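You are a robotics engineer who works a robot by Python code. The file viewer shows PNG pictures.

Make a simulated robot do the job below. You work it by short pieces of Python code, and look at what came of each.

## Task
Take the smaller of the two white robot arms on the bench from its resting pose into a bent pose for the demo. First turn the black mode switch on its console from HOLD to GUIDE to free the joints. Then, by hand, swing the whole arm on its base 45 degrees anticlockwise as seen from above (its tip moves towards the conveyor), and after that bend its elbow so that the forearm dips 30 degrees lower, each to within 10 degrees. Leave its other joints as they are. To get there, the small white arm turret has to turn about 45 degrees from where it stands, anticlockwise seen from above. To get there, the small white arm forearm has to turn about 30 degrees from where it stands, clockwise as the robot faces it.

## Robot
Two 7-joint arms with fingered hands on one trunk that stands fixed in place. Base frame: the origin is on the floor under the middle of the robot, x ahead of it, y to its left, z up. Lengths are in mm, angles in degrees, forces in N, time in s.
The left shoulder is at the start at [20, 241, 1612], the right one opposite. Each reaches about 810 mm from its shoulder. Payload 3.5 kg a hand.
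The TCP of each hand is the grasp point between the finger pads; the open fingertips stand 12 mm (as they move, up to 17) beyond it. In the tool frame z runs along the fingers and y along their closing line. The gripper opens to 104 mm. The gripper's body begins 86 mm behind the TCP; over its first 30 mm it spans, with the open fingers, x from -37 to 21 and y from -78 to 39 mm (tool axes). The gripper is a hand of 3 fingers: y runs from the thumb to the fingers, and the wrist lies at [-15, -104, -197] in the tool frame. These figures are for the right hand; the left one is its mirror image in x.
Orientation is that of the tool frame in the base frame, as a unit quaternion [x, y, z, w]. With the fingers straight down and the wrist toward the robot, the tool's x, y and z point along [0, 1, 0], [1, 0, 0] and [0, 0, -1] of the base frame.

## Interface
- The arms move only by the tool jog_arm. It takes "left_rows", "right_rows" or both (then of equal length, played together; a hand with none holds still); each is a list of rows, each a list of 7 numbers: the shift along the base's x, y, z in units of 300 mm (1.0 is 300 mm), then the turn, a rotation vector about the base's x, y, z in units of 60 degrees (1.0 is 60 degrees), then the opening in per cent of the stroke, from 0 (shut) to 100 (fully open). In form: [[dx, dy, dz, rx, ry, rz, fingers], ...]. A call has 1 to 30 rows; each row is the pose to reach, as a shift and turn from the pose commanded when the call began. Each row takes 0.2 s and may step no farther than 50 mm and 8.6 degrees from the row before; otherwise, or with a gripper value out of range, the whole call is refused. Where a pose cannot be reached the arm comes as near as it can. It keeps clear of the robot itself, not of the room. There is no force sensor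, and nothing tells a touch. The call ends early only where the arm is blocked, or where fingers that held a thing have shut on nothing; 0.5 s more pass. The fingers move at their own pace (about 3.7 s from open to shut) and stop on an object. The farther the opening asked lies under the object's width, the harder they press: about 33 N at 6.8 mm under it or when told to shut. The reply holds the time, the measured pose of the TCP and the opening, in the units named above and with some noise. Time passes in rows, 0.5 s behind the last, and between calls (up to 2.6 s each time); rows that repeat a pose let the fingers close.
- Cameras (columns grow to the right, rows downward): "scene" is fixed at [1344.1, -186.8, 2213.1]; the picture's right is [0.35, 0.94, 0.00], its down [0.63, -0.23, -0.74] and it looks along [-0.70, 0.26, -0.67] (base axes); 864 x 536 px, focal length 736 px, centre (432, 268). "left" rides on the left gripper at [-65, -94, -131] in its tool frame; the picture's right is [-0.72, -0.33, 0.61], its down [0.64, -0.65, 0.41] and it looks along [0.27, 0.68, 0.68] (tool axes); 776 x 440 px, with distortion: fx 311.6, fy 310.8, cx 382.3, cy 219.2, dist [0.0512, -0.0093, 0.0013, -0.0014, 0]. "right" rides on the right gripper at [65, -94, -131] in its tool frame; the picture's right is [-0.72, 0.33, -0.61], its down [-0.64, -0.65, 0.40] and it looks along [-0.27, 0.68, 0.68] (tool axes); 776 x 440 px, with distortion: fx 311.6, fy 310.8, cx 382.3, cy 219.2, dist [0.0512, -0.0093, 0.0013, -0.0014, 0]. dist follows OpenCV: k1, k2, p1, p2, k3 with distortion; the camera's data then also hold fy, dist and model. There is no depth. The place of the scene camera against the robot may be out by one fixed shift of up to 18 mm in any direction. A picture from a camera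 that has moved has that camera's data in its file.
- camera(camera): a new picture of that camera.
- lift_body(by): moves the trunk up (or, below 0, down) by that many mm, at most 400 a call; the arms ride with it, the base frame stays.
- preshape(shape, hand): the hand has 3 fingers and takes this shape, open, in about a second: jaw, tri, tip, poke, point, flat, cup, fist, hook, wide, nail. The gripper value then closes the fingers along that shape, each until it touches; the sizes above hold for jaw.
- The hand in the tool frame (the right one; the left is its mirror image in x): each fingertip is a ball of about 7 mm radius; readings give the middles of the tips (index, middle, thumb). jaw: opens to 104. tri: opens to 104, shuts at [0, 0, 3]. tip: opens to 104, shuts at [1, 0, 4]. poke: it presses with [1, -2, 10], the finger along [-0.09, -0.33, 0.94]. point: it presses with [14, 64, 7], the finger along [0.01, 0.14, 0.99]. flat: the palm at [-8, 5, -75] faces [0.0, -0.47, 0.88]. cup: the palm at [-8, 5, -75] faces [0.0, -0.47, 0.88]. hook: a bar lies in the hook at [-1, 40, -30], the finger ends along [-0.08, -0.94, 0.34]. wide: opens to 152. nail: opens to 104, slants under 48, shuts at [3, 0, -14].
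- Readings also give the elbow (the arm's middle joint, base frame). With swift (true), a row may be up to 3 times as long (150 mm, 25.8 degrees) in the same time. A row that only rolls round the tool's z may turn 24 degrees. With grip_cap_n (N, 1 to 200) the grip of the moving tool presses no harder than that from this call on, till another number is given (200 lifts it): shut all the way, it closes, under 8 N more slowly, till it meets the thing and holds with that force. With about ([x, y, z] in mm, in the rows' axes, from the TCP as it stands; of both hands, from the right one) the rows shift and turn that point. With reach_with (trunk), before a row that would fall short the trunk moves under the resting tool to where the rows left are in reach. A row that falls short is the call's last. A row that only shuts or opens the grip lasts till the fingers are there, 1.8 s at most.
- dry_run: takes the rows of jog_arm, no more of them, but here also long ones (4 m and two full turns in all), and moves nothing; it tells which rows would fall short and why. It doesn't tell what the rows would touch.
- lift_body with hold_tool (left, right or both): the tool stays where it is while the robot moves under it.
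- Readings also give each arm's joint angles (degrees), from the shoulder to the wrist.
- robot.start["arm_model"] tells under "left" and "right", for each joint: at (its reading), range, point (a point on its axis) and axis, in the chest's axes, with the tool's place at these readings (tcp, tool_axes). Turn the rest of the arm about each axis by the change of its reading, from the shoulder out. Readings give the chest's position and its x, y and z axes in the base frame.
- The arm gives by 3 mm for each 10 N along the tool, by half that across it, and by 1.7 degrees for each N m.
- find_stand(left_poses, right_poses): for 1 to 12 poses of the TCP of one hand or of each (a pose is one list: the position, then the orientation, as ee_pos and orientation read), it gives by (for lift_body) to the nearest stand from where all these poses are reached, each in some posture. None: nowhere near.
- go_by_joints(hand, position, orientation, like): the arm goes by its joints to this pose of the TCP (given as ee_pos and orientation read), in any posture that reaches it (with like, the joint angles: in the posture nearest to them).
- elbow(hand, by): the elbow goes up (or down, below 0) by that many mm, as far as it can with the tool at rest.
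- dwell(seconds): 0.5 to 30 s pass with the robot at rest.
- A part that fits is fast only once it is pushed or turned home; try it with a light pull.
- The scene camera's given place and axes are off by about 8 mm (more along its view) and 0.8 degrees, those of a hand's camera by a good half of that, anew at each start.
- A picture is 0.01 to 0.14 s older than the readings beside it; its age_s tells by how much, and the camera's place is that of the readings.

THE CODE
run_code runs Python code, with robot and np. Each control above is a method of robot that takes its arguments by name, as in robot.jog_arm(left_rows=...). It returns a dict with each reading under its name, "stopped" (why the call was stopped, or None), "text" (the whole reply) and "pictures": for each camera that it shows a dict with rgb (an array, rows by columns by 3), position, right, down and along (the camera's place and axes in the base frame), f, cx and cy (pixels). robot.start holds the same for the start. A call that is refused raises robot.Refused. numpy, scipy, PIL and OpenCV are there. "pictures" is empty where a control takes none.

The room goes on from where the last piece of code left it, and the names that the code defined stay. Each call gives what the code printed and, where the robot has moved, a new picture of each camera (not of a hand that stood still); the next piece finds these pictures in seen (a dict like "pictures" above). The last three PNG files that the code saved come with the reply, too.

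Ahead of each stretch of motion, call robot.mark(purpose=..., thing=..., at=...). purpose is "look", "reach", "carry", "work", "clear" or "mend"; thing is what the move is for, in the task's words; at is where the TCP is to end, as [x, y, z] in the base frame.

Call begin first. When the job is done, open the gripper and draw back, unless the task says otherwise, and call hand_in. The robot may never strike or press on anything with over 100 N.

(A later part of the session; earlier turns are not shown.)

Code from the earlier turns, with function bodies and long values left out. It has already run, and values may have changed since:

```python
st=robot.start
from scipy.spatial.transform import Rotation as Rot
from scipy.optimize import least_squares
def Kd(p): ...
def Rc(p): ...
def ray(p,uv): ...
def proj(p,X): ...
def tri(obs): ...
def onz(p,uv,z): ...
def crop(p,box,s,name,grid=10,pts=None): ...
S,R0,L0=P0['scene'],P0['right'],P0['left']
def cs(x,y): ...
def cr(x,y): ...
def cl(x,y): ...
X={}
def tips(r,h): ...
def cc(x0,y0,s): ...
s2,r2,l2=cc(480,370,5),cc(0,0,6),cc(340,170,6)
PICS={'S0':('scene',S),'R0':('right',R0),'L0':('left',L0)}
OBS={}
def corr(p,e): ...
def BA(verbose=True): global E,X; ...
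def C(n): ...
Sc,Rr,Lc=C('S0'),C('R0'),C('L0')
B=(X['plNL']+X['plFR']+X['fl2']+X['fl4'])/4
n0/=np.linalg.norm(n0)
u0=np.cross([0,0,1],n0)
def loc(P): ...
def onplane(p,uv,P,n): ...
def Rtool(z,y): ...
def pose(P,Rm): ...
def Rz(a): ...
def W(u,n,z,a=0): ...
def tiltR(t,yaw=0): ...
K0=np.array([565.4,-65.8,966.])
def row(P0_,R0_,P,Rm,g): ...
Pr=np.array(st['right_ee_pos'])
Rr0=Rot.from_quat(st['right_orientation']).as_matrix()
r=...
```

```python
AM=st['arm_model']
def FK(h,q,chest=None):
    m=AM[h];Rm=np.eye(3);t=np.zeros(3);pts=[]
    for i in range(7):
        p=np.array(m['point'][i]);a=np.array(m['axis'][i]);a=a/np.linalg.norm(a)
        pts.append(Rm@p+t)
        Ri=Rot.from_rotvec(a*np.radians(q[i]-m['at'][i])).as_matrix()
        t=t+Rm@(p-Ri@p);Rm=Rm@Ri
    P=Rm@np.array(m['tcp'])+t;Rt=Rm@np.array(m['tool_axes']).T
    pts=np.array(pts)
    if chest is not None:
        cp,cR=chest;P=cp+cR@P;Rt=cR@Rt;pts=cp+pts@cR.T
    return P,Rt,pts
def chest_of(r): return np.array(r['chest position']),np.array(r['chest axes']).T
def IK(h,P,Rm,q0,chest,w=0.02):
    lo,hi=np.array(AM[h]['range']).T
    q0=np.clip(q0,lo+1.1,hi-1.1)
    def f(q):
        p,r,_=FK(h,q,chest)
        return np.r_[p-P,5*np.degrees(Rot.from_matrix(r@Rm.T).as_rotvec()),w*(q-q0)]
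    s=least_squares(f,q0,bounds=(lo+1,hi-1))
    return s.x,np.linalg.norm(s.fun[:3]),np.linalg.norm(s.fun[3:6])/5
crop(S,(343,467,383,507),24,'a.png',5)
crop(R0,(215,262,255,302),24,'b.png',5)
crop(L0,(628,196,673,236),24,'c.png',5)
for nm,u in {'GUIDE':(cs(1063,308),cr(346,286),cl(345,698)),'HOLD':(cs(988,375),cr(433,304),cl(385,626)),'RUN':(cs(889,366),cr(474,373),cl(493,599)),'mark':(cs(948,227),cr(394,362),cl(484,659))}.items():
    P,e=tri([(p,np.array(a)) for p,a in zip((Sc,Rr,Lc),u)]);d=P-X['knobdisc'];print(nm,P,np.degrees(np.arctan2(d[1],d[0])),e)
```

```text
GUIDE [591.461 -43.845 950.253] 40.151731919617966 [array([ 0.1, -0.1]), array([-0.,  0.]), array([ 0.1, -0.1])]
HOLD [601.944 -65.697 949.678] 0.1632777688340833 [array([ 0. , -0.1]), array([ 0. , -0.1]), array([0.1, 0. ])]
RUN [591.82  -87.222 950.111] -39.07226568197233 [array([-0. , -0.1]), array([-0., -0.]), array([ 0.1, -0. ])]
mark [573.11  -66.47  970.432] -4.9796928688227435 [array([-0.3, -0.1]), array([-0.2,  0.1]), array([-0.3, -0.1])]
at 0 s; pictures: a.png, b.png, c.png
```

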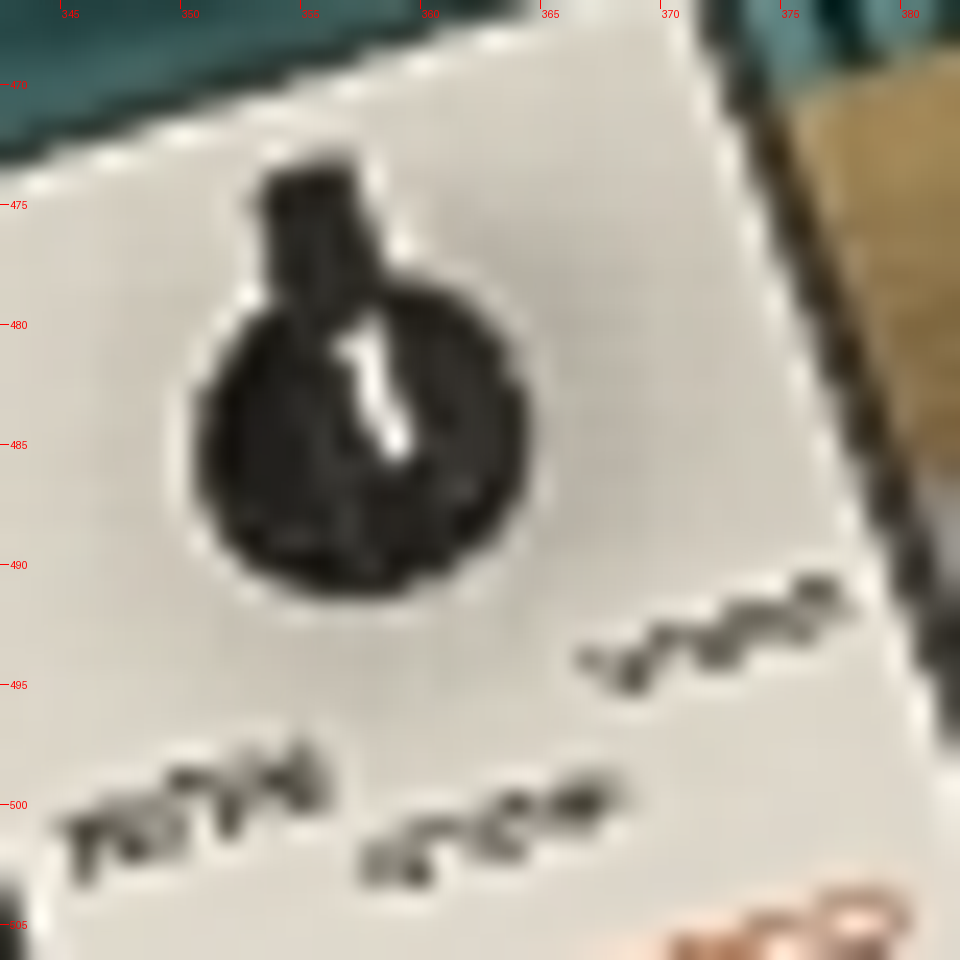

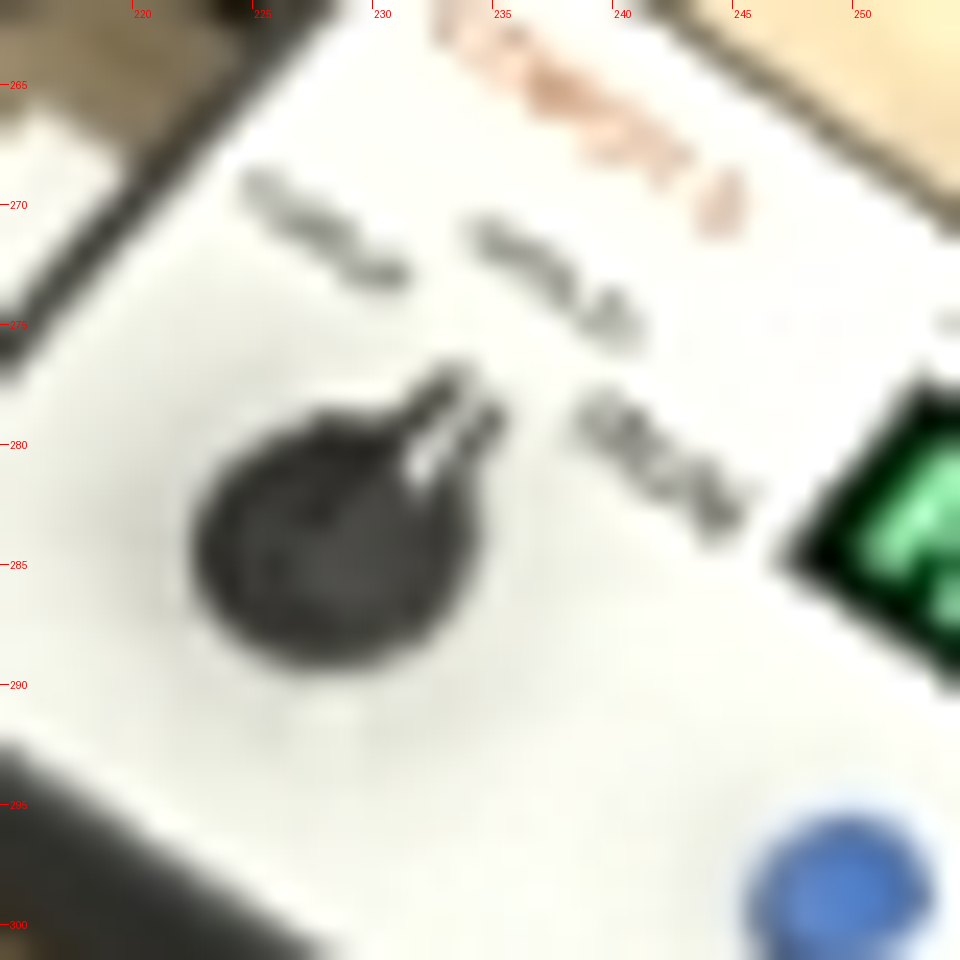

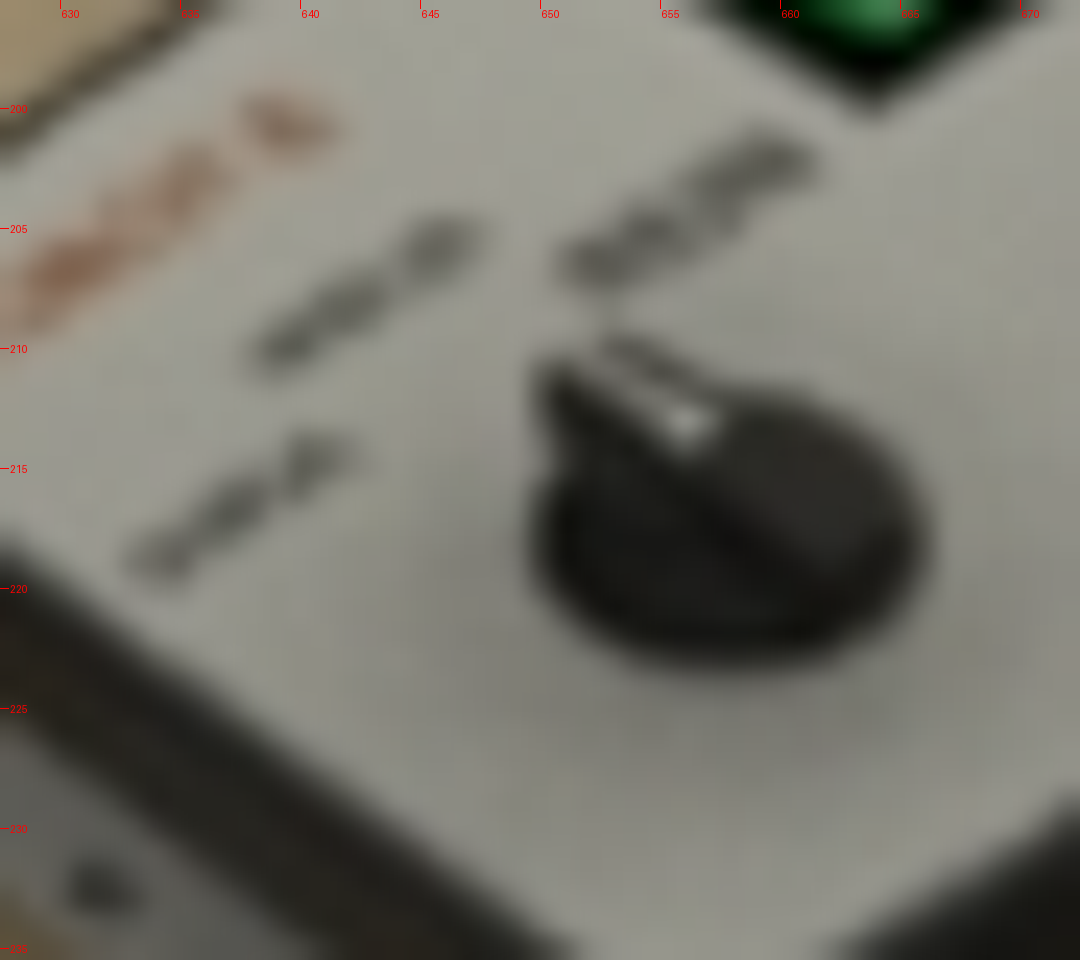

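```python
SH=np.array([0,1227.4]);EL=np.array([100.5,1517.]);WR=np.array([459.,1477.])
def armpt(u,n,z,a=0,b=0,c=0,link=2):
    # a: turret ccw, b: elbow dip, c: shoulder dip
    p=np.array([u,z],float)
    def rot(p,o,d):
        d=np.radians(d);v=p-o;return o+np.array([v[0]*np.cos(d)+v[1]*np.sin(d),-v[0]*np.sin(d)+v[1]*np.cos(d)])
    if link>=2:p=rot(p,EL,b)
    if link>=1:p=rot(p,SH,c)
    return W(p[0],n,p[1],a)
def circ(c,n,r,link,N=36,**k): return [armpt(c[0]+r*np.cos(t),n,c[1]+r*np.sin(t),link=link,**k) for t in np.linspace(0,2*np.pi,N,endpoint=False)]
def fring(s,n,r,N=36,**k):
    f=(WR-EL)/np.linalg.norm(WR-EL);up=np.array([-f[1],f[0]]);o=[]
    for t in np.linspace(0,2*np.pi,N,endpoint=False):
        p=EL+s*f+r*np.sin(t)*up;o.append(armpt(p[0],n+r*np.cos(t),p[1],**k))
    return o
def model(**k):
    return np.array(circ(EL,218.7,26,1,**k)+circ(EL,37,25,2,**k)+circ(SH,152,28,1,**k)+circ(WR,143,20,2,**k)+circ(WR,75,31,2,**k)+fring(172,73,37,**k)+fring(199,73,37,**k))
M=model()
crop(S,(200,170,620,400),3.5,'a.png',20,proj(Sc,M))
crop(R0,(90,0,440,310),4,'b.png',20,proj(Rr,M))
crop(L0,(380,0,776,300),4,'c.png',20,proj(Lc,M))
print(armpt(459,143,1477))
```

```text
[ 448.096 -125.086 1477.   ]
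at 0 s; pictures: a.png, b.png, c.png
```

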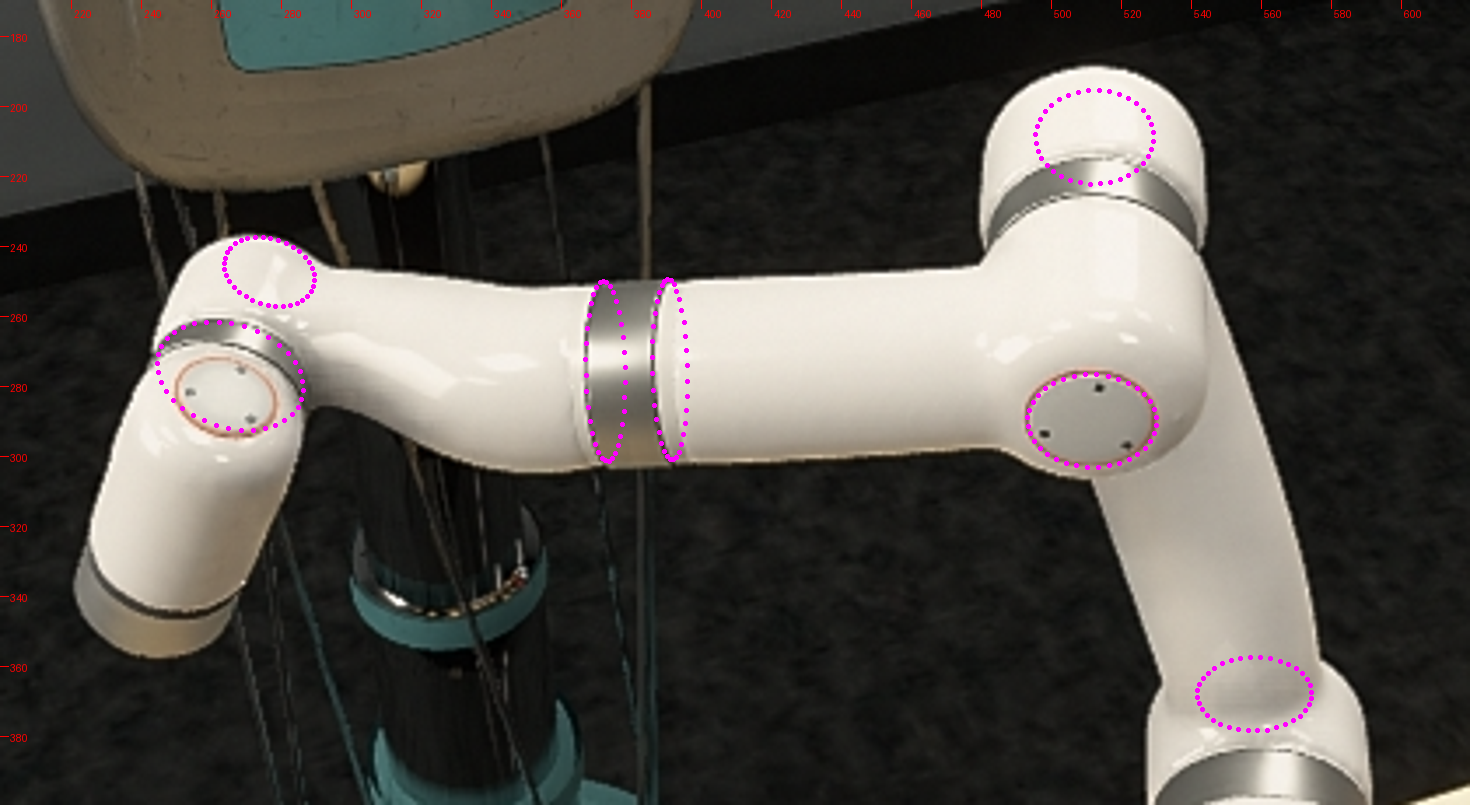

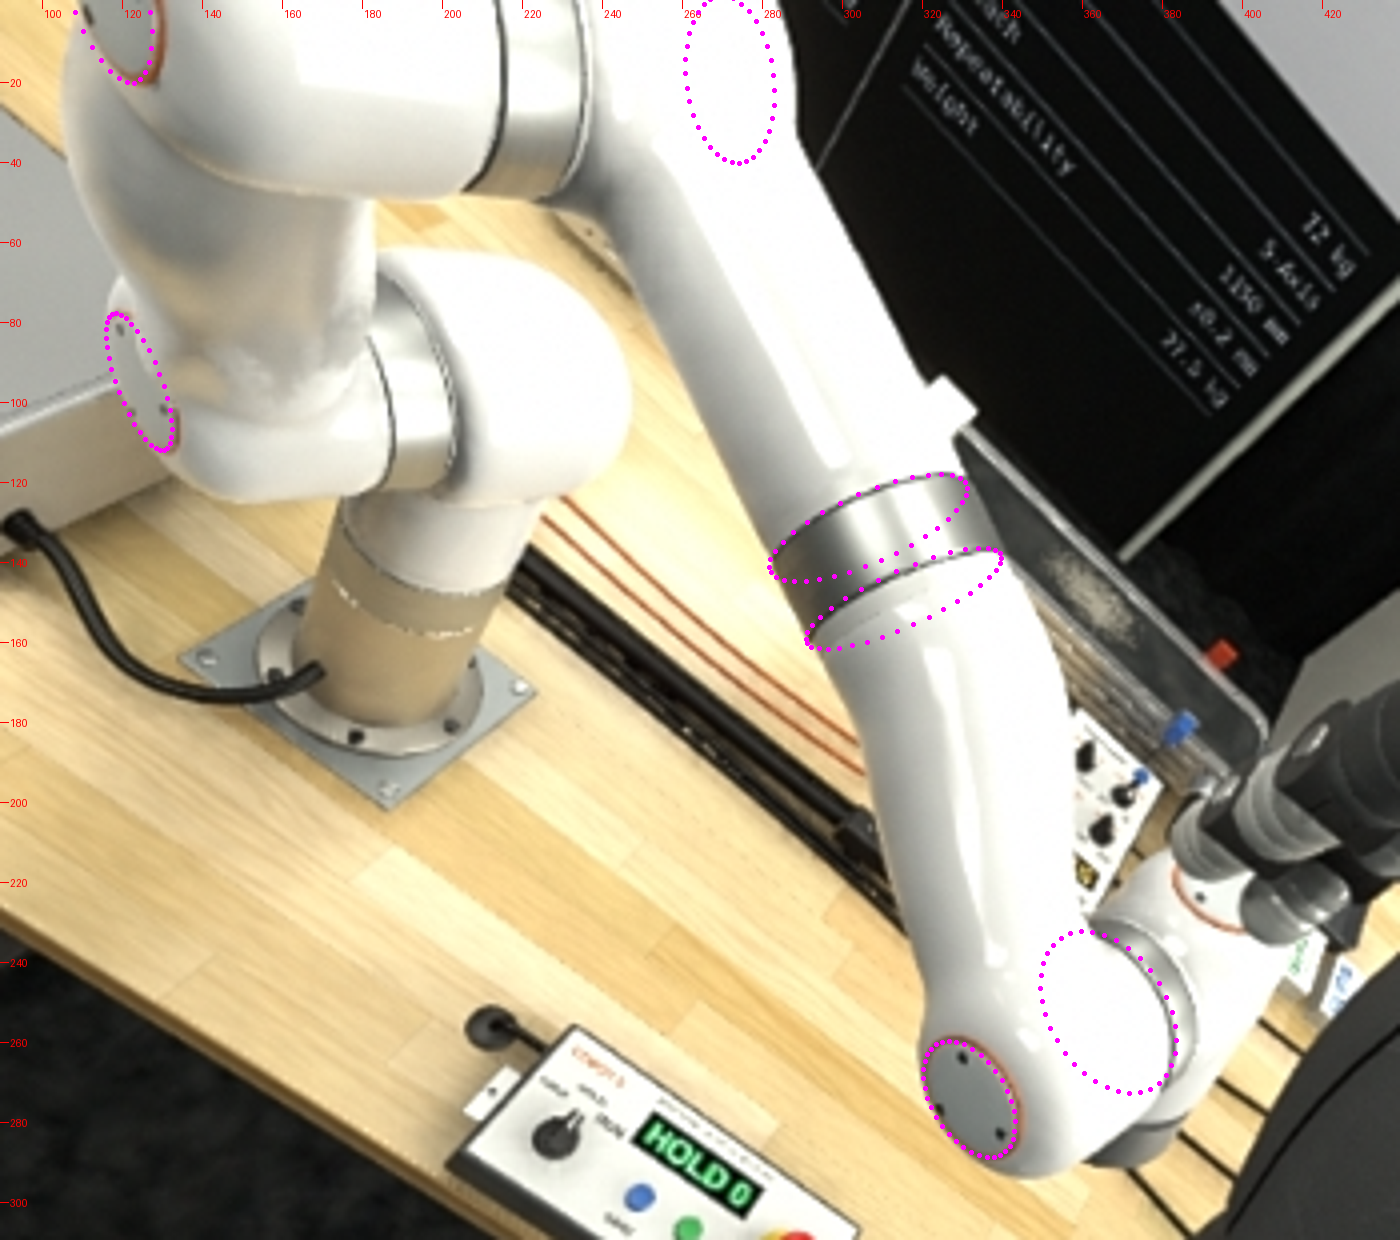

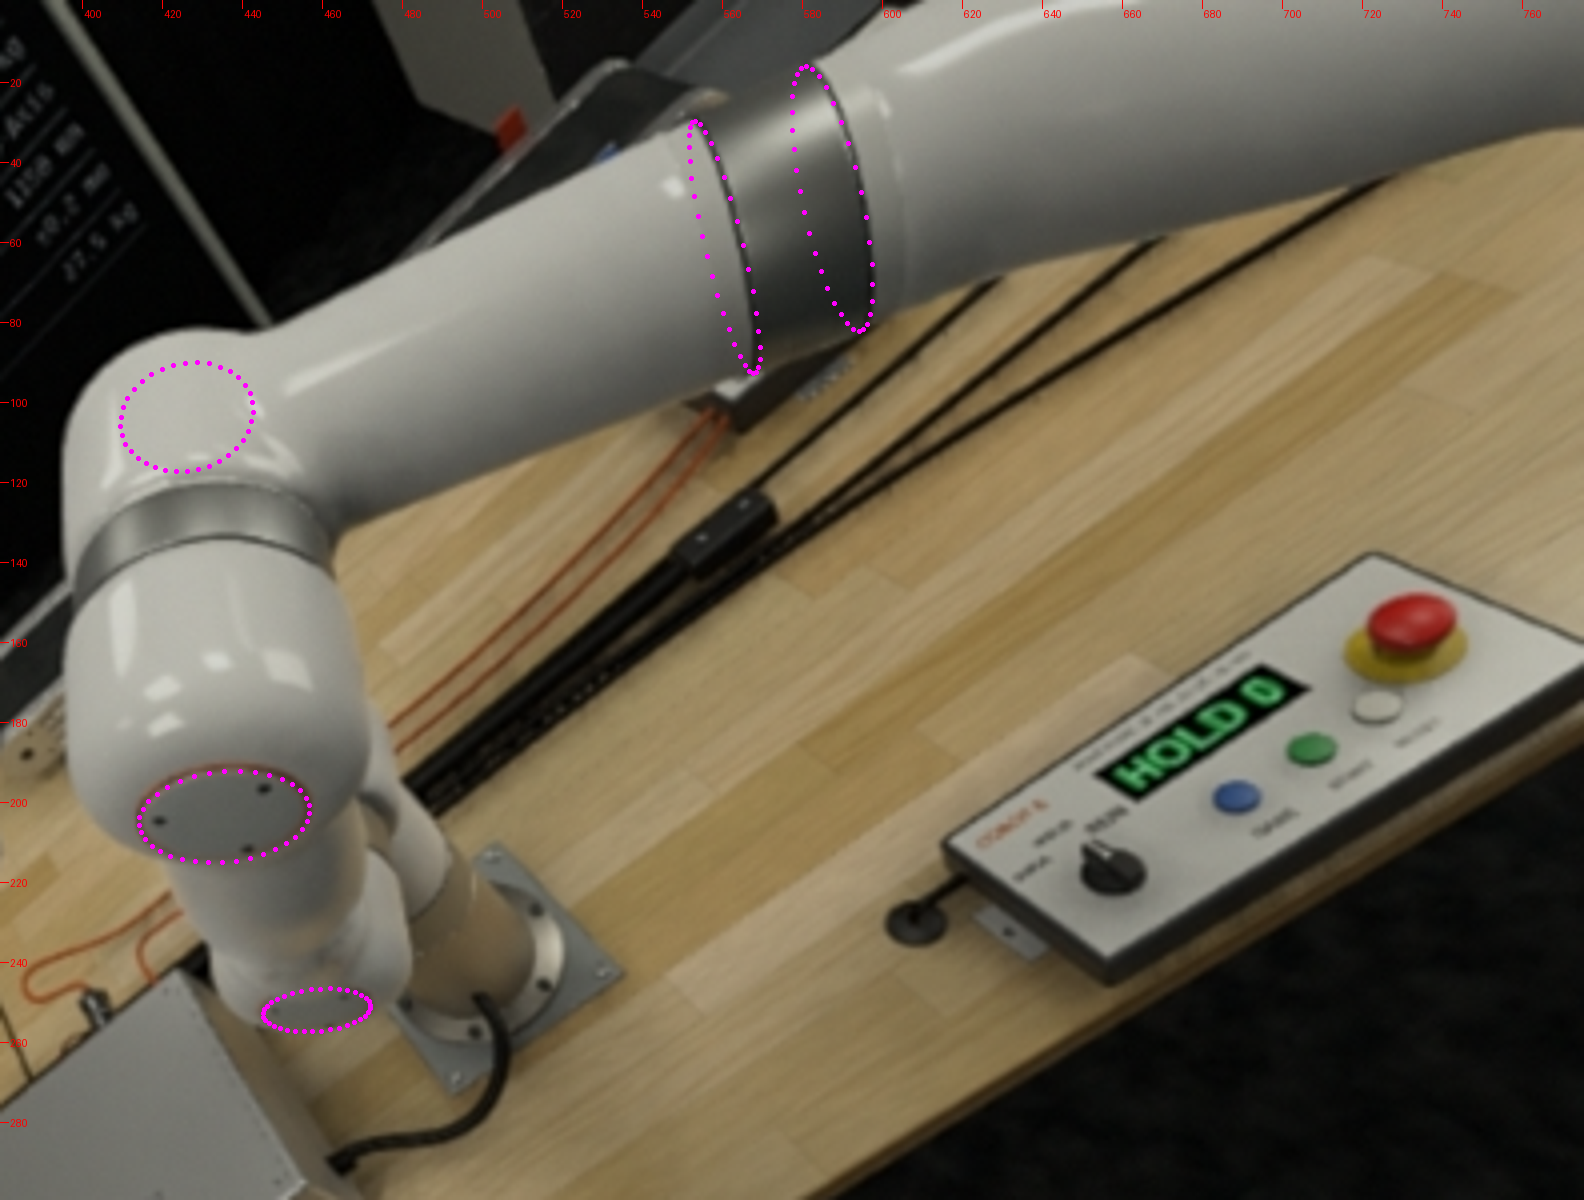

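```python
robot.mark(purpose='reach',thing='black mode switch',at=[368.6,252.6,1281.4])
r=robot.lift_body(by=-400)
print(r['text']); r1=r
```

```text
time: 5.5
left_ee_pos: [368.4, 252.1, 1280.7]
left_orientation: [0.706, 0.708, 0.001, 0.001]
left_opening: 103.6
left_shape: jaw
left_fingertips: [[-6.5, 57.7, 2.8], [11.4, 59.3, 4.1], [-0.7, -58.8, 2.4]]
left_joint angles: [12.3, 130.3, 37.7, 121.2, 118.8, -72.4, 50.4]
left_elbow: [67.8, 458.5, 1418.5]
right_ee_pos: [337.3, -82.2, 1277.4]
right_orientation: [0.708, 0.706, 0.001, 0.0]
right_opening: 103.6
right_shape: jaw
right_fingertips: [[5.5, 57.4, 2.3], [-11.6, 59.0, 3.5], [-0.2, -58.0, 2.1]]
right_joint angles: [128.7, 25.5, -61.4, 118.8, -81.2, 115.2, -85.9]
right_elbow: [294.8, -348.2, 1370.4]
trunk travel left (down, up): [-307.0, 448.0]
chest position: [45.0, 0.2, 1212.7]
chest axes: [[0.9925, 0.0, -0.1223], [0.0, 1.0, 0.0], [0.1223, 0.0, 0.9925]]
at 5 s; pictures: scene, right, left
```

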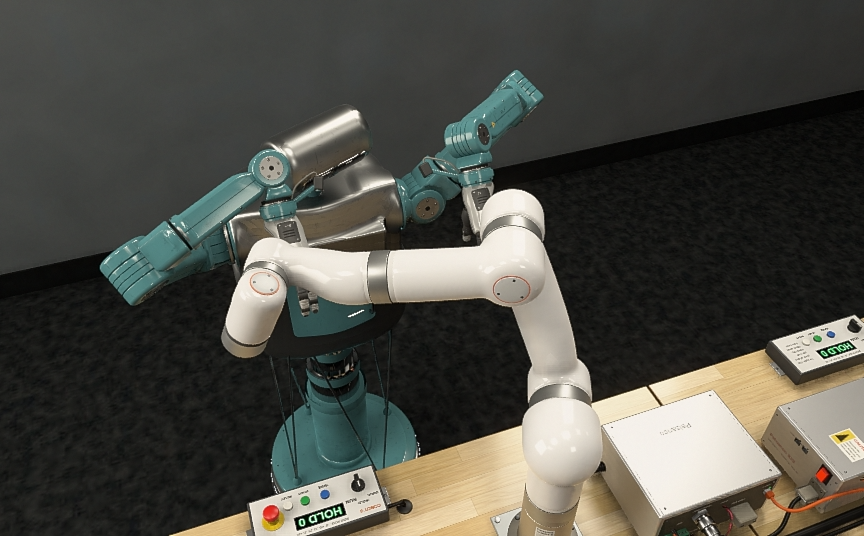

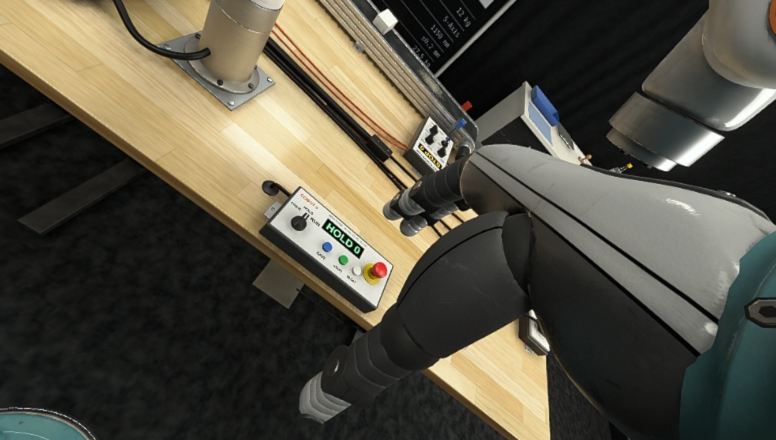

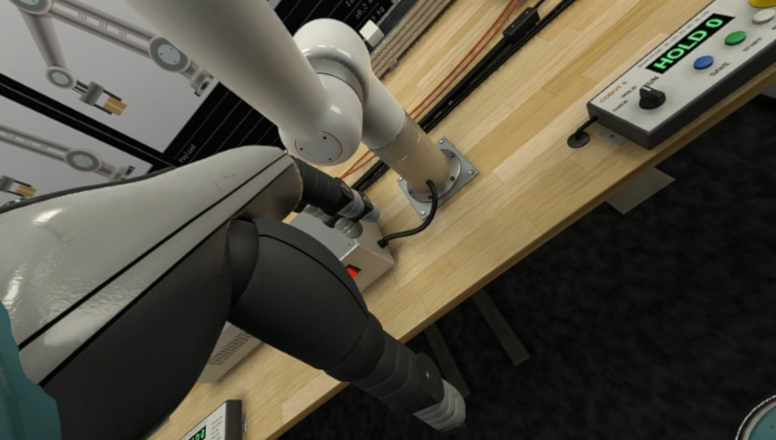

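```python
R1,L1,S1=seen['right'],seen['left'],seen['scene']
PICS['R1']=('right',R1);PICS['L1']=('left',L1)
print(R1['position'],L1['position'])
crop(R1,(250,170,400,320),8,'a.png',10,proj(C('R1'),list(X.values())))
crop(L1,(556,0,776,160),7,'b.png',10,proj(C('L1'),list(X.values())))
crop(L1,(280,100,490,240),7,'c.png',10,proj(C('L1'),list(X.values())))
```

```text
[ 243.1  -15.6 1407.2] [ 274.1  187.2 1412.1]
at 5 s; pictures: a.png, b.png, c.png
```

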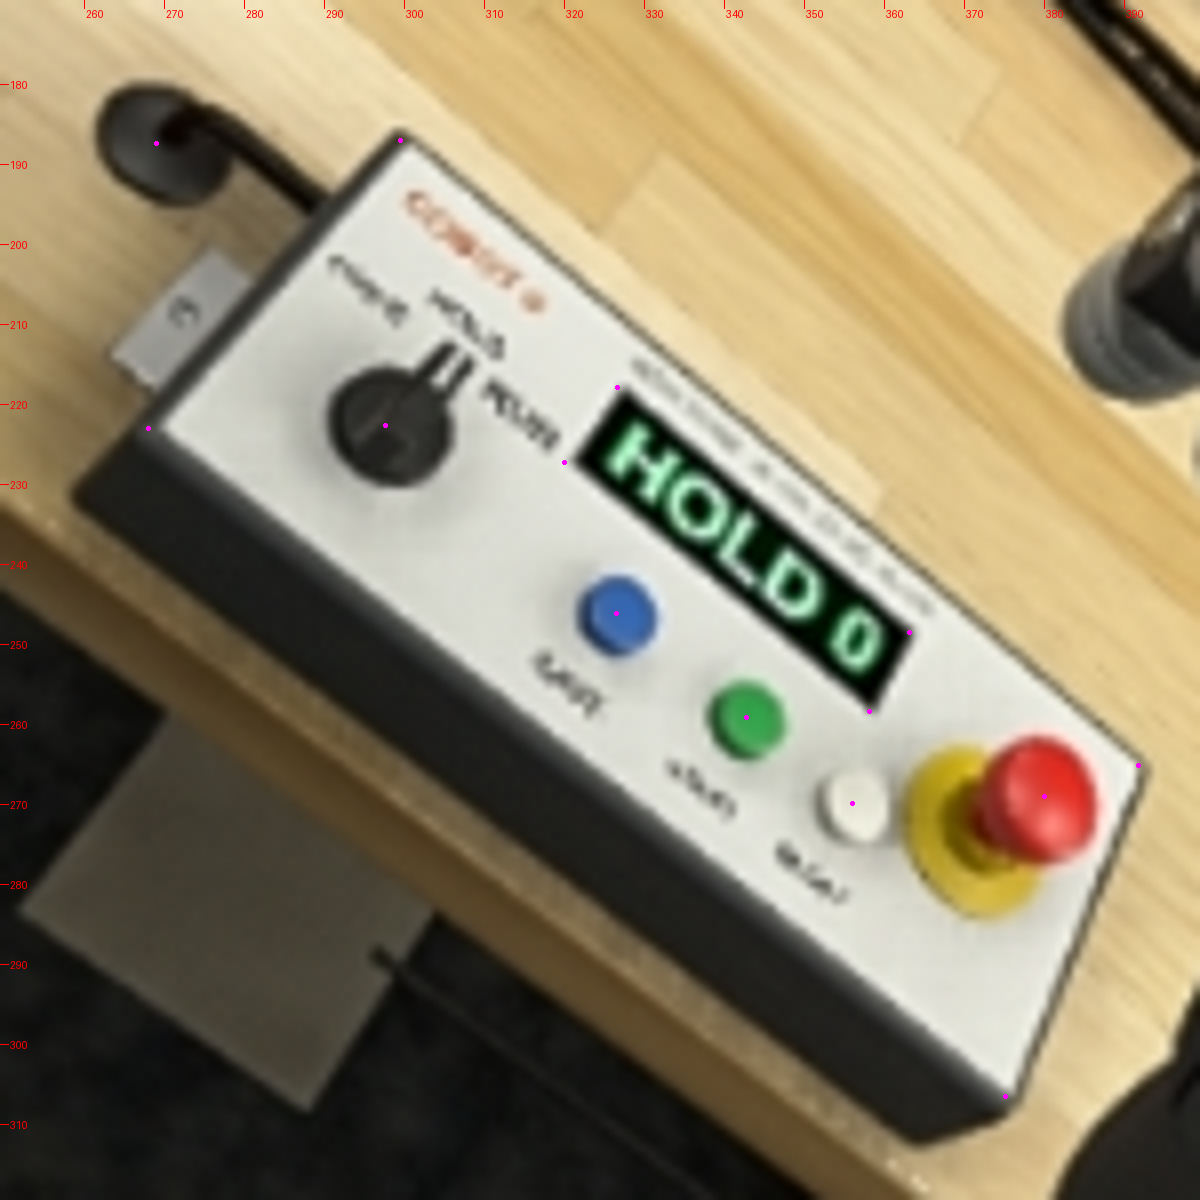

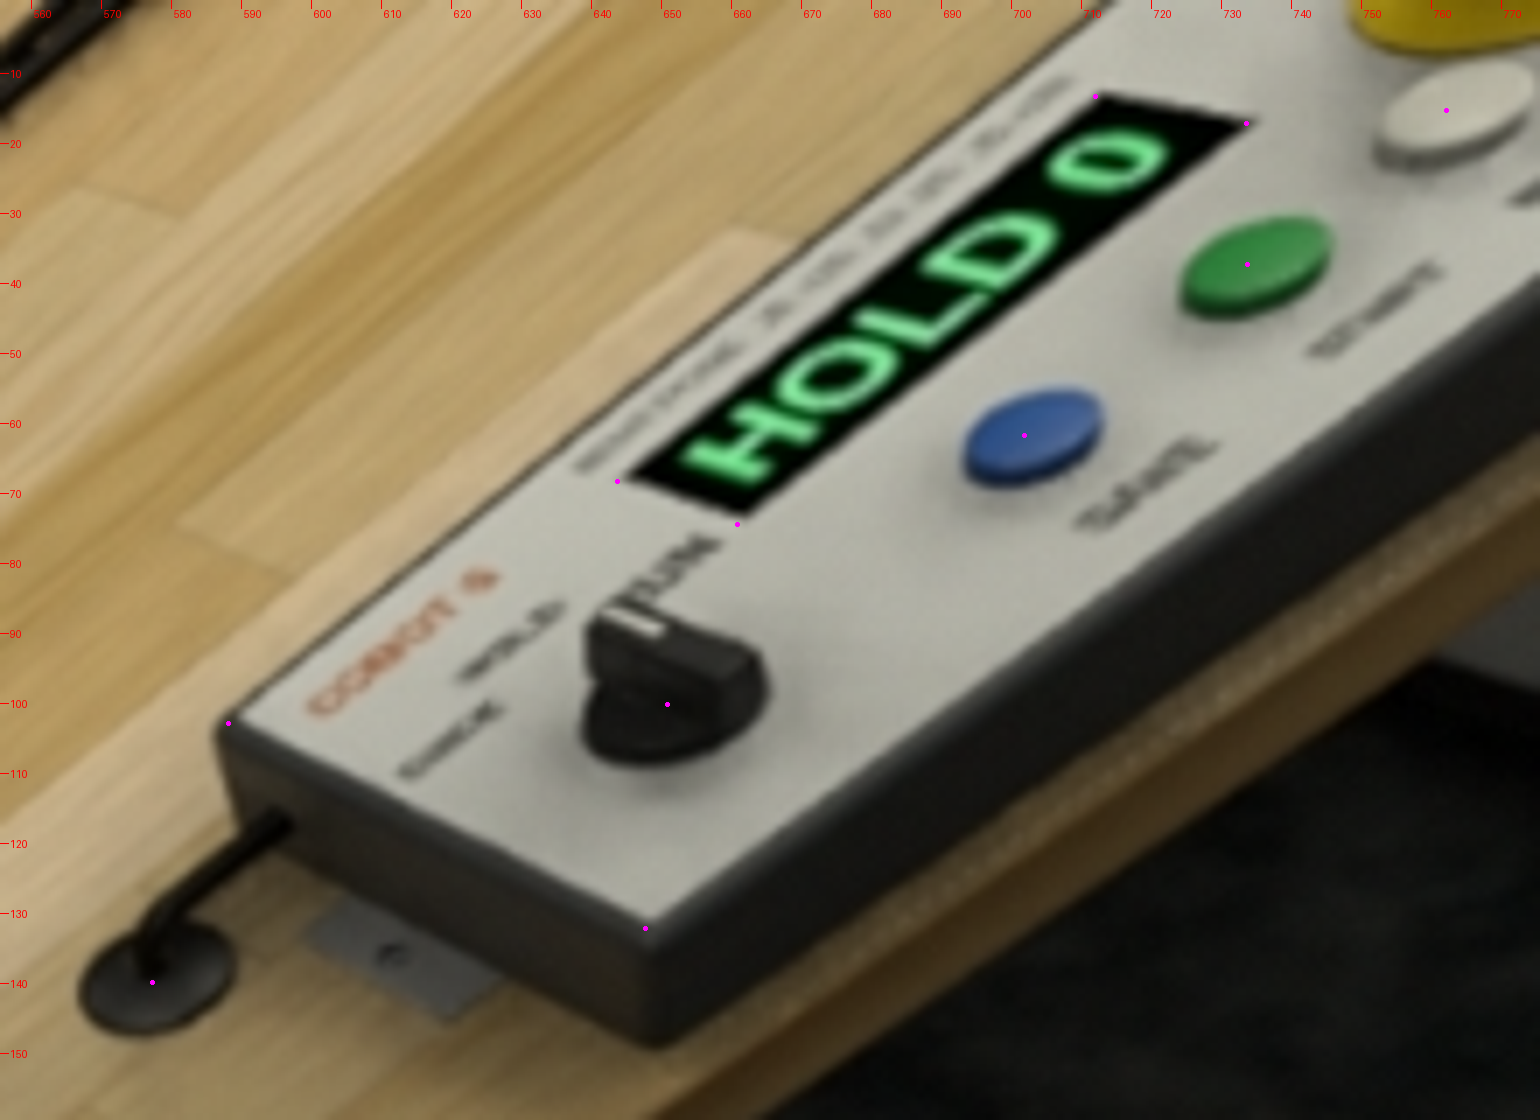

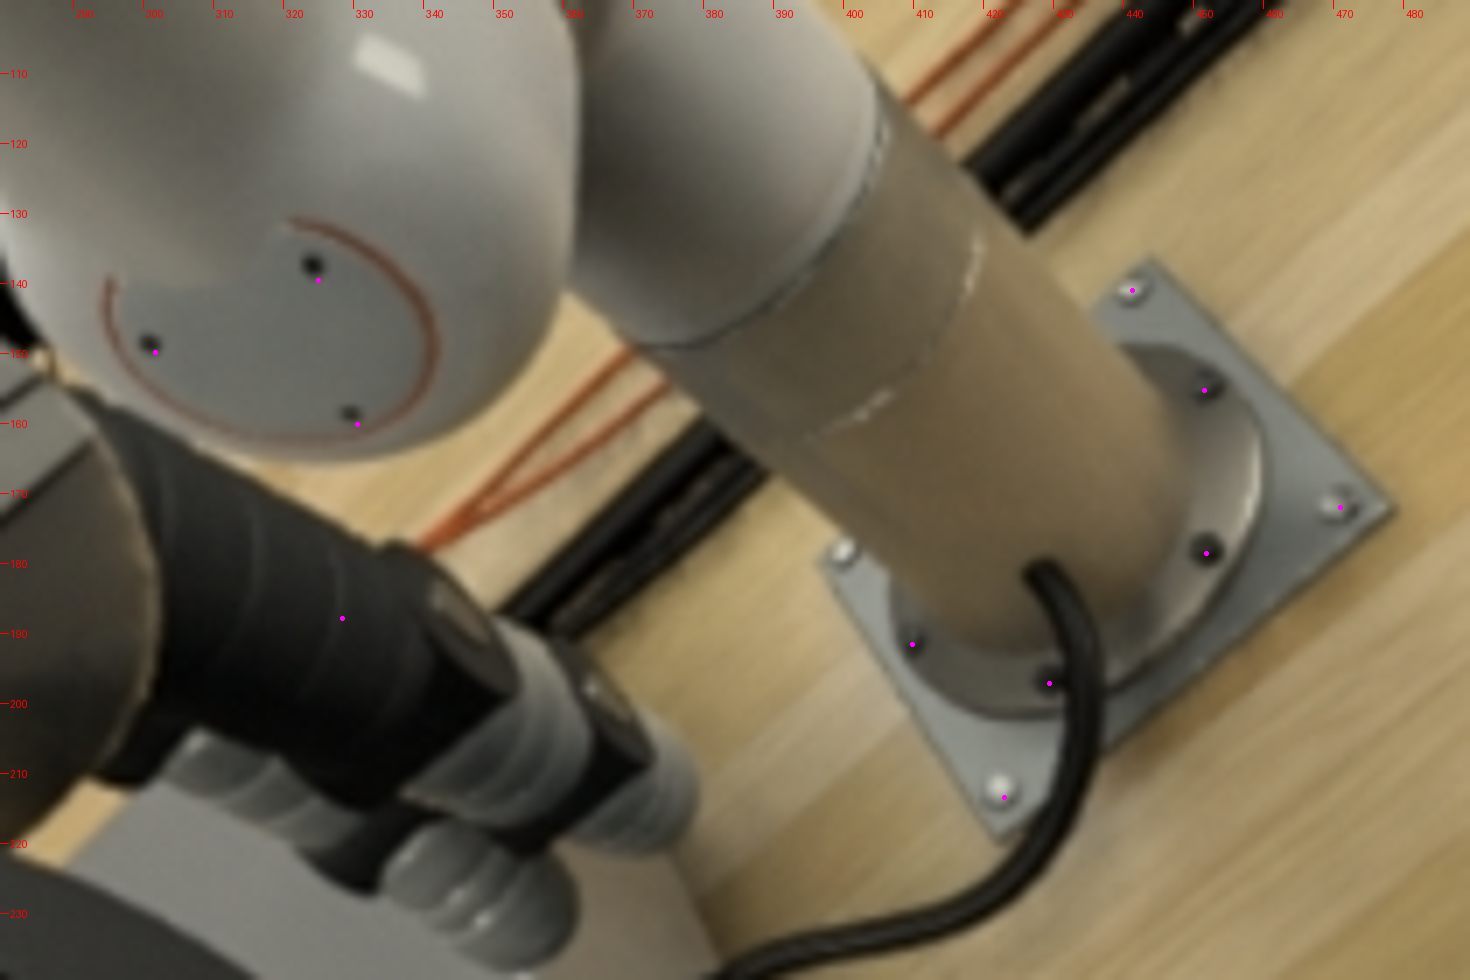

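```python
a,b,c=cc(250,170,8),cc(556,0,7),cc(280,100,7)
for k,u in {'blue':(620,613),'green':(749,717),'white':(856,803),'red':(1042,797),'dTL':(623,387),'dBL':(571,461),'dTR':(913,632),'dBR':(874,710),'pTL':(405,140),'pBL':(158,428),'pTR':(1141,766),'pBR':(1009,1092),'grom':(164,145)}.items(): OBS[k]['R1']=a(*u)
for k,u in {'blue':(1034,433),'green':(1258,262),'white':(1457,108),'dTL':(624,478),'dBL':(745,519),'dTR':(1101,92),'dBR':(1259,120),'pTL':(236,720),'pBL':(650,922),'grom':(157,977)}.items(): OBS[k]['L1']=b(*u)
for k,u in {'sh1':(150,343),'sh2':(313,265),'sh3':(350,414),'plFR':(1132,290),'plNR':(1337,505),'plNL':(1001,792),'fl1':(1207,549),'fl2':(1209,386),'fl3':(1049,679),'fl4':(913,641)}.items(): OBS[k]['L1']=c(*u)
OBS['mark']={'S0':cc(343,467,24)(378,390),'R0':cc(215,262,24)(438,440),'L0':cc(628,196,24)(630,385),'R1':a(449,371),'L1':b(630,620)}
BA()
def cur(r,h): return np.array(r[h+'_ee_pos']),Rot.from_quat(r[h+'_orientation']).as_matrix()
Pl,Rl0=cur(r1,'left')
K0=np.r_[X['knobdisc'][:2],X['mark'][2]-3.5]
for lean in (0,8,12,16):
    Rl=Rot.from_euler('y',-lean,degrees=True).as_matrix()
    rows=[row(Pl,Rl0,K0+[0,0,dz],Rz(a_)@Rl@tiltR(0,-90),40) for a_,dz in ((0,60),(0,0),(20,0),(42,0),(42,60))]
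    print(lean,robot.dry_run(left_rows=rows)['text'])
    print(IK('left',K0,Rl@tiltR(0,-90),np.array(r1['left_joint angles']),chest_of(r1)))
```

```text
cost 27.96559132918098 279
{'scene': array([-0.041, -0.276, -0.078, -7.771, -0.528,  0.125]), 'right': array([ 0.029,  0.699, -0.227,  2.712,  0.179, -1.659]), 'left': array([-0.091,  0.359,  0.123, -2.669, -3.638,  2.299])}
[0.212 0.211 0.126 4.637 4.627 2.416 0.126 0.093 0.128 1.11  1.061 1.314
 0.122 0.08  0.13  1.056 1.073 1.157]
blue [ 563.3 -131.6  955.3] [1.6 1.2 1.3] [[0.1, 0.0], [0.1, 0.1], [0.1, 0.2], [-0.0, 0.2], [-0.2, -0.2]]
green [ 563.3 -170.   955.3] [1.7 1.2 1.3] [[0.2, -0.0], [0.2, 0.2], [0.1, 0.2], [0.0, 0.2], [-0.2, -0.2]]
white [ 563.4 -202.8  955.3] [1.7 1.3 1.3] [[0.1, 0.1], [0.2, 0.0], [0.2, 0.3], [-0.0, 0.1], [-0.1, -0.1]]
red [ 581.5 -235.   979.2] [1.8 1.3 1.4] [[-0.1, 0.0], [0.0, 0.1], [-0.1, 0.5], [0.4, -0.0]]
dTL [ 616.6 -104.   951.1] [1.6 1.2 1.2] [[-0.2, 0.1], [-0.0, -0.2], [-0.0, 0.2], [-0.2, 0.1], [-0.1, -0.2]]
dBL [ 590.  -103.8  951.4] [1.6 1.2 1.3] [[-0.2, 0.2], [-0.2, 0.0], [-0.0, 0.0], [-0.2, 0.1], [-0.1, -0.1]]
dTR [ 616.8 -197.9  950.9] [1.8 1.3 1.2] [[0.0, -0.0], [0.0, -0.1], [-0.1, -0.0], [-0.0, -0.0], [0.1, -0.0]]
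dBR [ 589.9 -198.1  951.1] [1.7 1.3 1.2] [[-0.2, 0.0], [-0.2, 0.2], [0.1, 0.1], [-0.1, 0.3], [-0.4, -0.2]]
pTL [631.7 -30.2 950.9] [1.6 1.2 1.2] [[0.1, -0.1], [-0.0, 0.1], [0.2, -0.2], [-0.1, 0.2], [-0.3, -0.1]]
pBL [531.3 -30.4 951. ] [1.5 1.1 1.3] [[0.1, -0.1], [0.4, -0.3], [0.0, -0.1], [-0.2, -0.0], [0.2, 0.1]]
pTR [ 631.6 -271.4  951. ] [2.  1.5 1.4] [[0.0, 0.0], [0.0, 0.1], [0.0, -0.1]]
pBR [ 531.  -270.8  950.8] [1.9 1.4 1.3] [[-0.0, -0.2], [0.1, -0.5], [0.0, 0.2]]
knobdisc [565.4 -66.8 953.6] [1.6 1.2 1.6] [[0.1, -0.0], [0.2, 0.0], [0.1, 0.1]]
grom [616.4   9.1 912.6] [1.6 1.2 1.4] [[-0.1, 0.0], [0.2, -0.0], [0.0, 0.0], [-0.2, -0.1], [0.0, 0.0]]
boxs1 [ 664.4  416.5 1037.6] [1.7 1.6 1.8] [[-0.1, 0.0], [0.0, 0.0], [-0.2, 0.0]]
boxs2 [ 846.   416.3 1037.6] [1.8 1.9 1.8] [[-0.0, 0.0], [0.0, 0.0]]
boxs3 [ 846.   640.2 1037.6] [2.3 2.3 1.9] [[0.0, -0.0], [0.1, -0.0]]
plNR [707.1 165.1 920.5] [1.6 1.4 1.5] [[-0.2, 0.1], [-0.6, -0.2], [-0.7, -0.2], [0.5, -0.1]]
plNL [706.7 292.1 920.6] [1.9 1.5 1.7] [[-0.1, 0.2], [-0.5, -0.5], [0.3, 0.2]]
plFR [835.6 165.2 920.3] [2.1 1.8 1.7] [[-0.6, 0.1], [-0.2, -0.3], [0.1, -0.3]]
fl1 [720.  200.6 928.6] [1.6 1.4 1.5] [[0.3, -0.1], [0.0, 0.2], [0.1, -0.3], [0.0, 0.0]]
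fl2 [770.2 169.6 928.7] [1.9 1.6 1.6] [[0.1, 0.2], [0.1, 0.1], [-0.2, 0.1]]
fl3 [722.  259.6 928.7] [1.8 1.5 1.6] [[0.0, -0.0], [-0.0, 0.0], [0.0, 0.0]]
fl4 [773.  287.7 928.7] [1.9 1.6 1.6] [[0.1, 0.2], [-0.1, 0.1], [-0.1, 0.0]]
sh1 [ 640.   308.8 1243.5] [1.7 1.3 1.2] [[0.0, -0.1], [0.1, 0.1], [0.0, 0.0]]
sh2 [ 623.8  274.8 1239.3] [1.7 1.3 1.2] [[-0.0, -0.0], [0.2, -0.2], [-0.1, 0.1]]
sh3 [ 633.7  295.2 1208.6] [1.8 1.3 1.4] [[0.1, -0.4], [0.2, 0.2], [0.1, -0.0]]
el3 [ 531.2  233.4 1498.7] [1.7 1.2 1.5] [[0.1, -0.1], [0.1, 0.2]]
redfar [1396.5 -283.6  997.3] [13.3  5.8  9.5] [[-0.1, 0.1], [-0.1, -0.1]]
mark [573.6 -66.8 972. ] [1.5 1.2 1.3] [[-0.1, 0.1], [0.4, -0.4], [0.4, 0.2], [-0.1, -0.5], [0.2, 0.2]]
0 left hand would fall short: row 1, 2, 3, 4, 5 (row 1: joint 1, 2 at its end (1 is at the shoulder); short by 152.0 mm and 31.0 degrees; another posture of the arm reaches the last pose; with reach_with the robot looks for a place from which the rows are in reach)
left fingertips at the last pose, as now bent (base frame): [[600.0, -113.0, 1025.0], [613.0, -102.0, 1024.0], [526.0, -22.0, 1027.0]]
(array([-65.   , 146.   ,  61.774, 101.236, 127.646, -26.55 , -44.835]), np.float64(133.13556751250513), np.float64(13.156888835383842))
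8 left hand would fall short: row 1, 2, 3, 4, 5 (row 1: joint 1, 2 at its end (1 is at the shoulder); short by 146.0 mm and 29.0 degrees; another posture of the arm reaches the last pose; with reach_with the robot looks for a place from which the rows are in reach)
left fingertips at the last pose, as now bent (base frame): [[600.0, -113.0, 1025.0], [613.0, -102.0, 1026.0], [526.0, -22.0, 1027.0]]
(array([-65.   , 146.   ,  61.754, 103.566, 116.363, -22.81 , -39.113]), np.float64(126.0643670261079), np.float64(11.277893866178124))
12 left hand would fall short: row 1, 2, 3, 4, 5 (row 1: joint 1, 2 at its end (1 is at the shoulder); short by 145.0 mm and 29.0 degrees; another posture of the arm reaches the last pose; with reach_with the robot looks for a place from which the rows are in reach)
left fingertips at the last pose, as now bent (base frame): [[600.0, -113.0, 1024.0], [613.0, -102.0, 1027.0], [526.0, -22.0, 1027.0]]
(array([-65.   , 146.   ,  61.632, 104.777, 109.461, -21.087, -34.984]), np.float64(122.91757198446744), np.float64(10.412985617539587))
16 left hand would fall short: row 1, 2, 3, 4, 5 (row 1: joint 1, 2 at its end (1 is at the shoulder); short by 142.0 mm and 29.0 degrees; another posture of the arm reaches the last pose; with reach_with the robot looks for a place from which the rows are in reach)
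left fingertips at the last pose, as now bent (base frame): [[600.0, -112.0, 1024.0], [613.0, -102.0, 1027.0], [526.0, -22.0, 1027.0]]
(array([-65.   , 146.   ,  61.433, 106.011, 101.5  , -19.541, -29.801]), np.float64(120.07099288327234), np.float64(9.607614398260472))
at 5 s; pictures: scene
```

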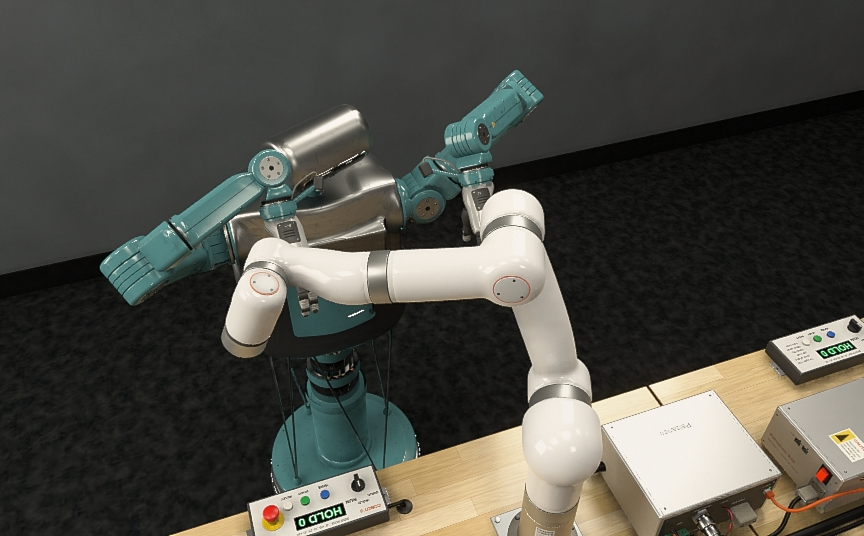

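```python
rng=np.random.default_rng(0)
ch1=chest_of(r1);ql=np.array(r1['left_joint angles'])
print(FK('left',ql,ch1)[0],Pl)
def sols(h,P,Rm,ch,N=40):
    lo,hi=np.array(AM[h]['range']).T;out=[]
    for i in range(N):
        q,ep,er=IK(h,P,Rm,rng.uniform(lo+5,hi-5),ch,w=0.003)
        if ep<1 and er<.5: out.append(q)
    return out
for lean in (0,10):
    Rl=Rot.from_euler('y',-lean,degrees=True).as_matrix()
    Rk=Rl@tiltR(0,-90)
    wr=K0+Rk@np.array([15,-104,-197]);print('lean',lean,'wrist dist',np.linalg.norm(wr-FK('left',ql,ch1)[2][1]))
    for q in sorted(sols('left',K0+[0,0,60],Rk,ch1),key=lambda q:q[2]):
        print(q.round(0),FK('left',q,ch1)[2][3].round(0))
```

```text
[ 368.651  252.994 1281.73 ] [ 368.4  252.1 1280.7]
lean 0 wrist dist 556.0725071154726
[ 119.  -10. -146.   47.    8.   54.  105.] [ 347.  175. 1298.]
[ 118.   -8. -141.   47.    2.   54.  108.] [ 350.  182. 1293.]
[102.   1. -98.  47. -53.  63. 128.] [ 366.  217. 1232.]
[ 92.   0. -74.  47. -78.  72. 133.] [ 366.  214. 1192.]
[ 90.  -0. -69.  47.  97. -74. -47.] [ 365.  212. 1184.]
[ 89.  -1. -66.  47.  94. -76. -47.] [ 365.  210. 1180.]
[ 81.  -7. -42.  47.  70. -86. -48.] [ 356.  186. 1148.]
[ 80.  -8. -39.  47.  67. -88. -49.] [ 355.  181. 1144.]
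[ 79.  -9. -36.  47.  64. -89. -49.] [ 353.  177. 1142.]
[ 76. -14. -22.  47.  49. -95. -53.] [ 345.  156. 1132.]
[ 75. -18. -13.  47.  39. -98. -56.] [ 339.  141. 1129.]
[  74.  -22.   -3.   47. -151.  100.  120.] [ 333.  126. 1129.]
[  74.  -22.   -3.   47. -151.  100.  120.] [ 333.  126. 1129.]
lean 10 wrist dist 524.3383196397597
[ 122.   -2. -135.   64.  -10.   37.  110.] [ 346.  209. 1319.]
[ 117.    2. -125.   64.  -28.   39.  120.] [ 354.  227. 1300.]
[ 114.    4. -117.   64.  -40.   42.  126.] [ 359.  237. 1284.]
[103.   7. -98.  64. -65.  51. 136.] [ 366.  252. 1239.]
[102.   8. -95.  64. 112. -53. -43.] [ 367.  253. 1231.]
[ 86.   5. -67.  64. -95.  69. 140.] [ 365.  242. 1166.]
[ 86.   5. -66.  64. -96.  70. 140.] [ 364.  241. 1163.]
[  83.    4.  -61.   64. -100.   73.  139.] [ 362.  235. 1152.]
[ 71.  -8. -33.  64.  53. -89. -48.] [ 342.  185. 1102.]
[ 70.  -9. -30.  64.  50. -91. -49.] [ 340.  178. 1099.]
[ 68. -14. -21.  64.  41. -95. -53.] [ 331.  158. 1092.]
[  66.  -22.   -9.   64.   27. -100.  -60.] [ 318.  126. 1089.]
[  66.  -22.   -8.   64.   27. -100.  -61.] [ 317.  124. 1090.]
at 5 s; pictures: none, as the robot has not moved
```

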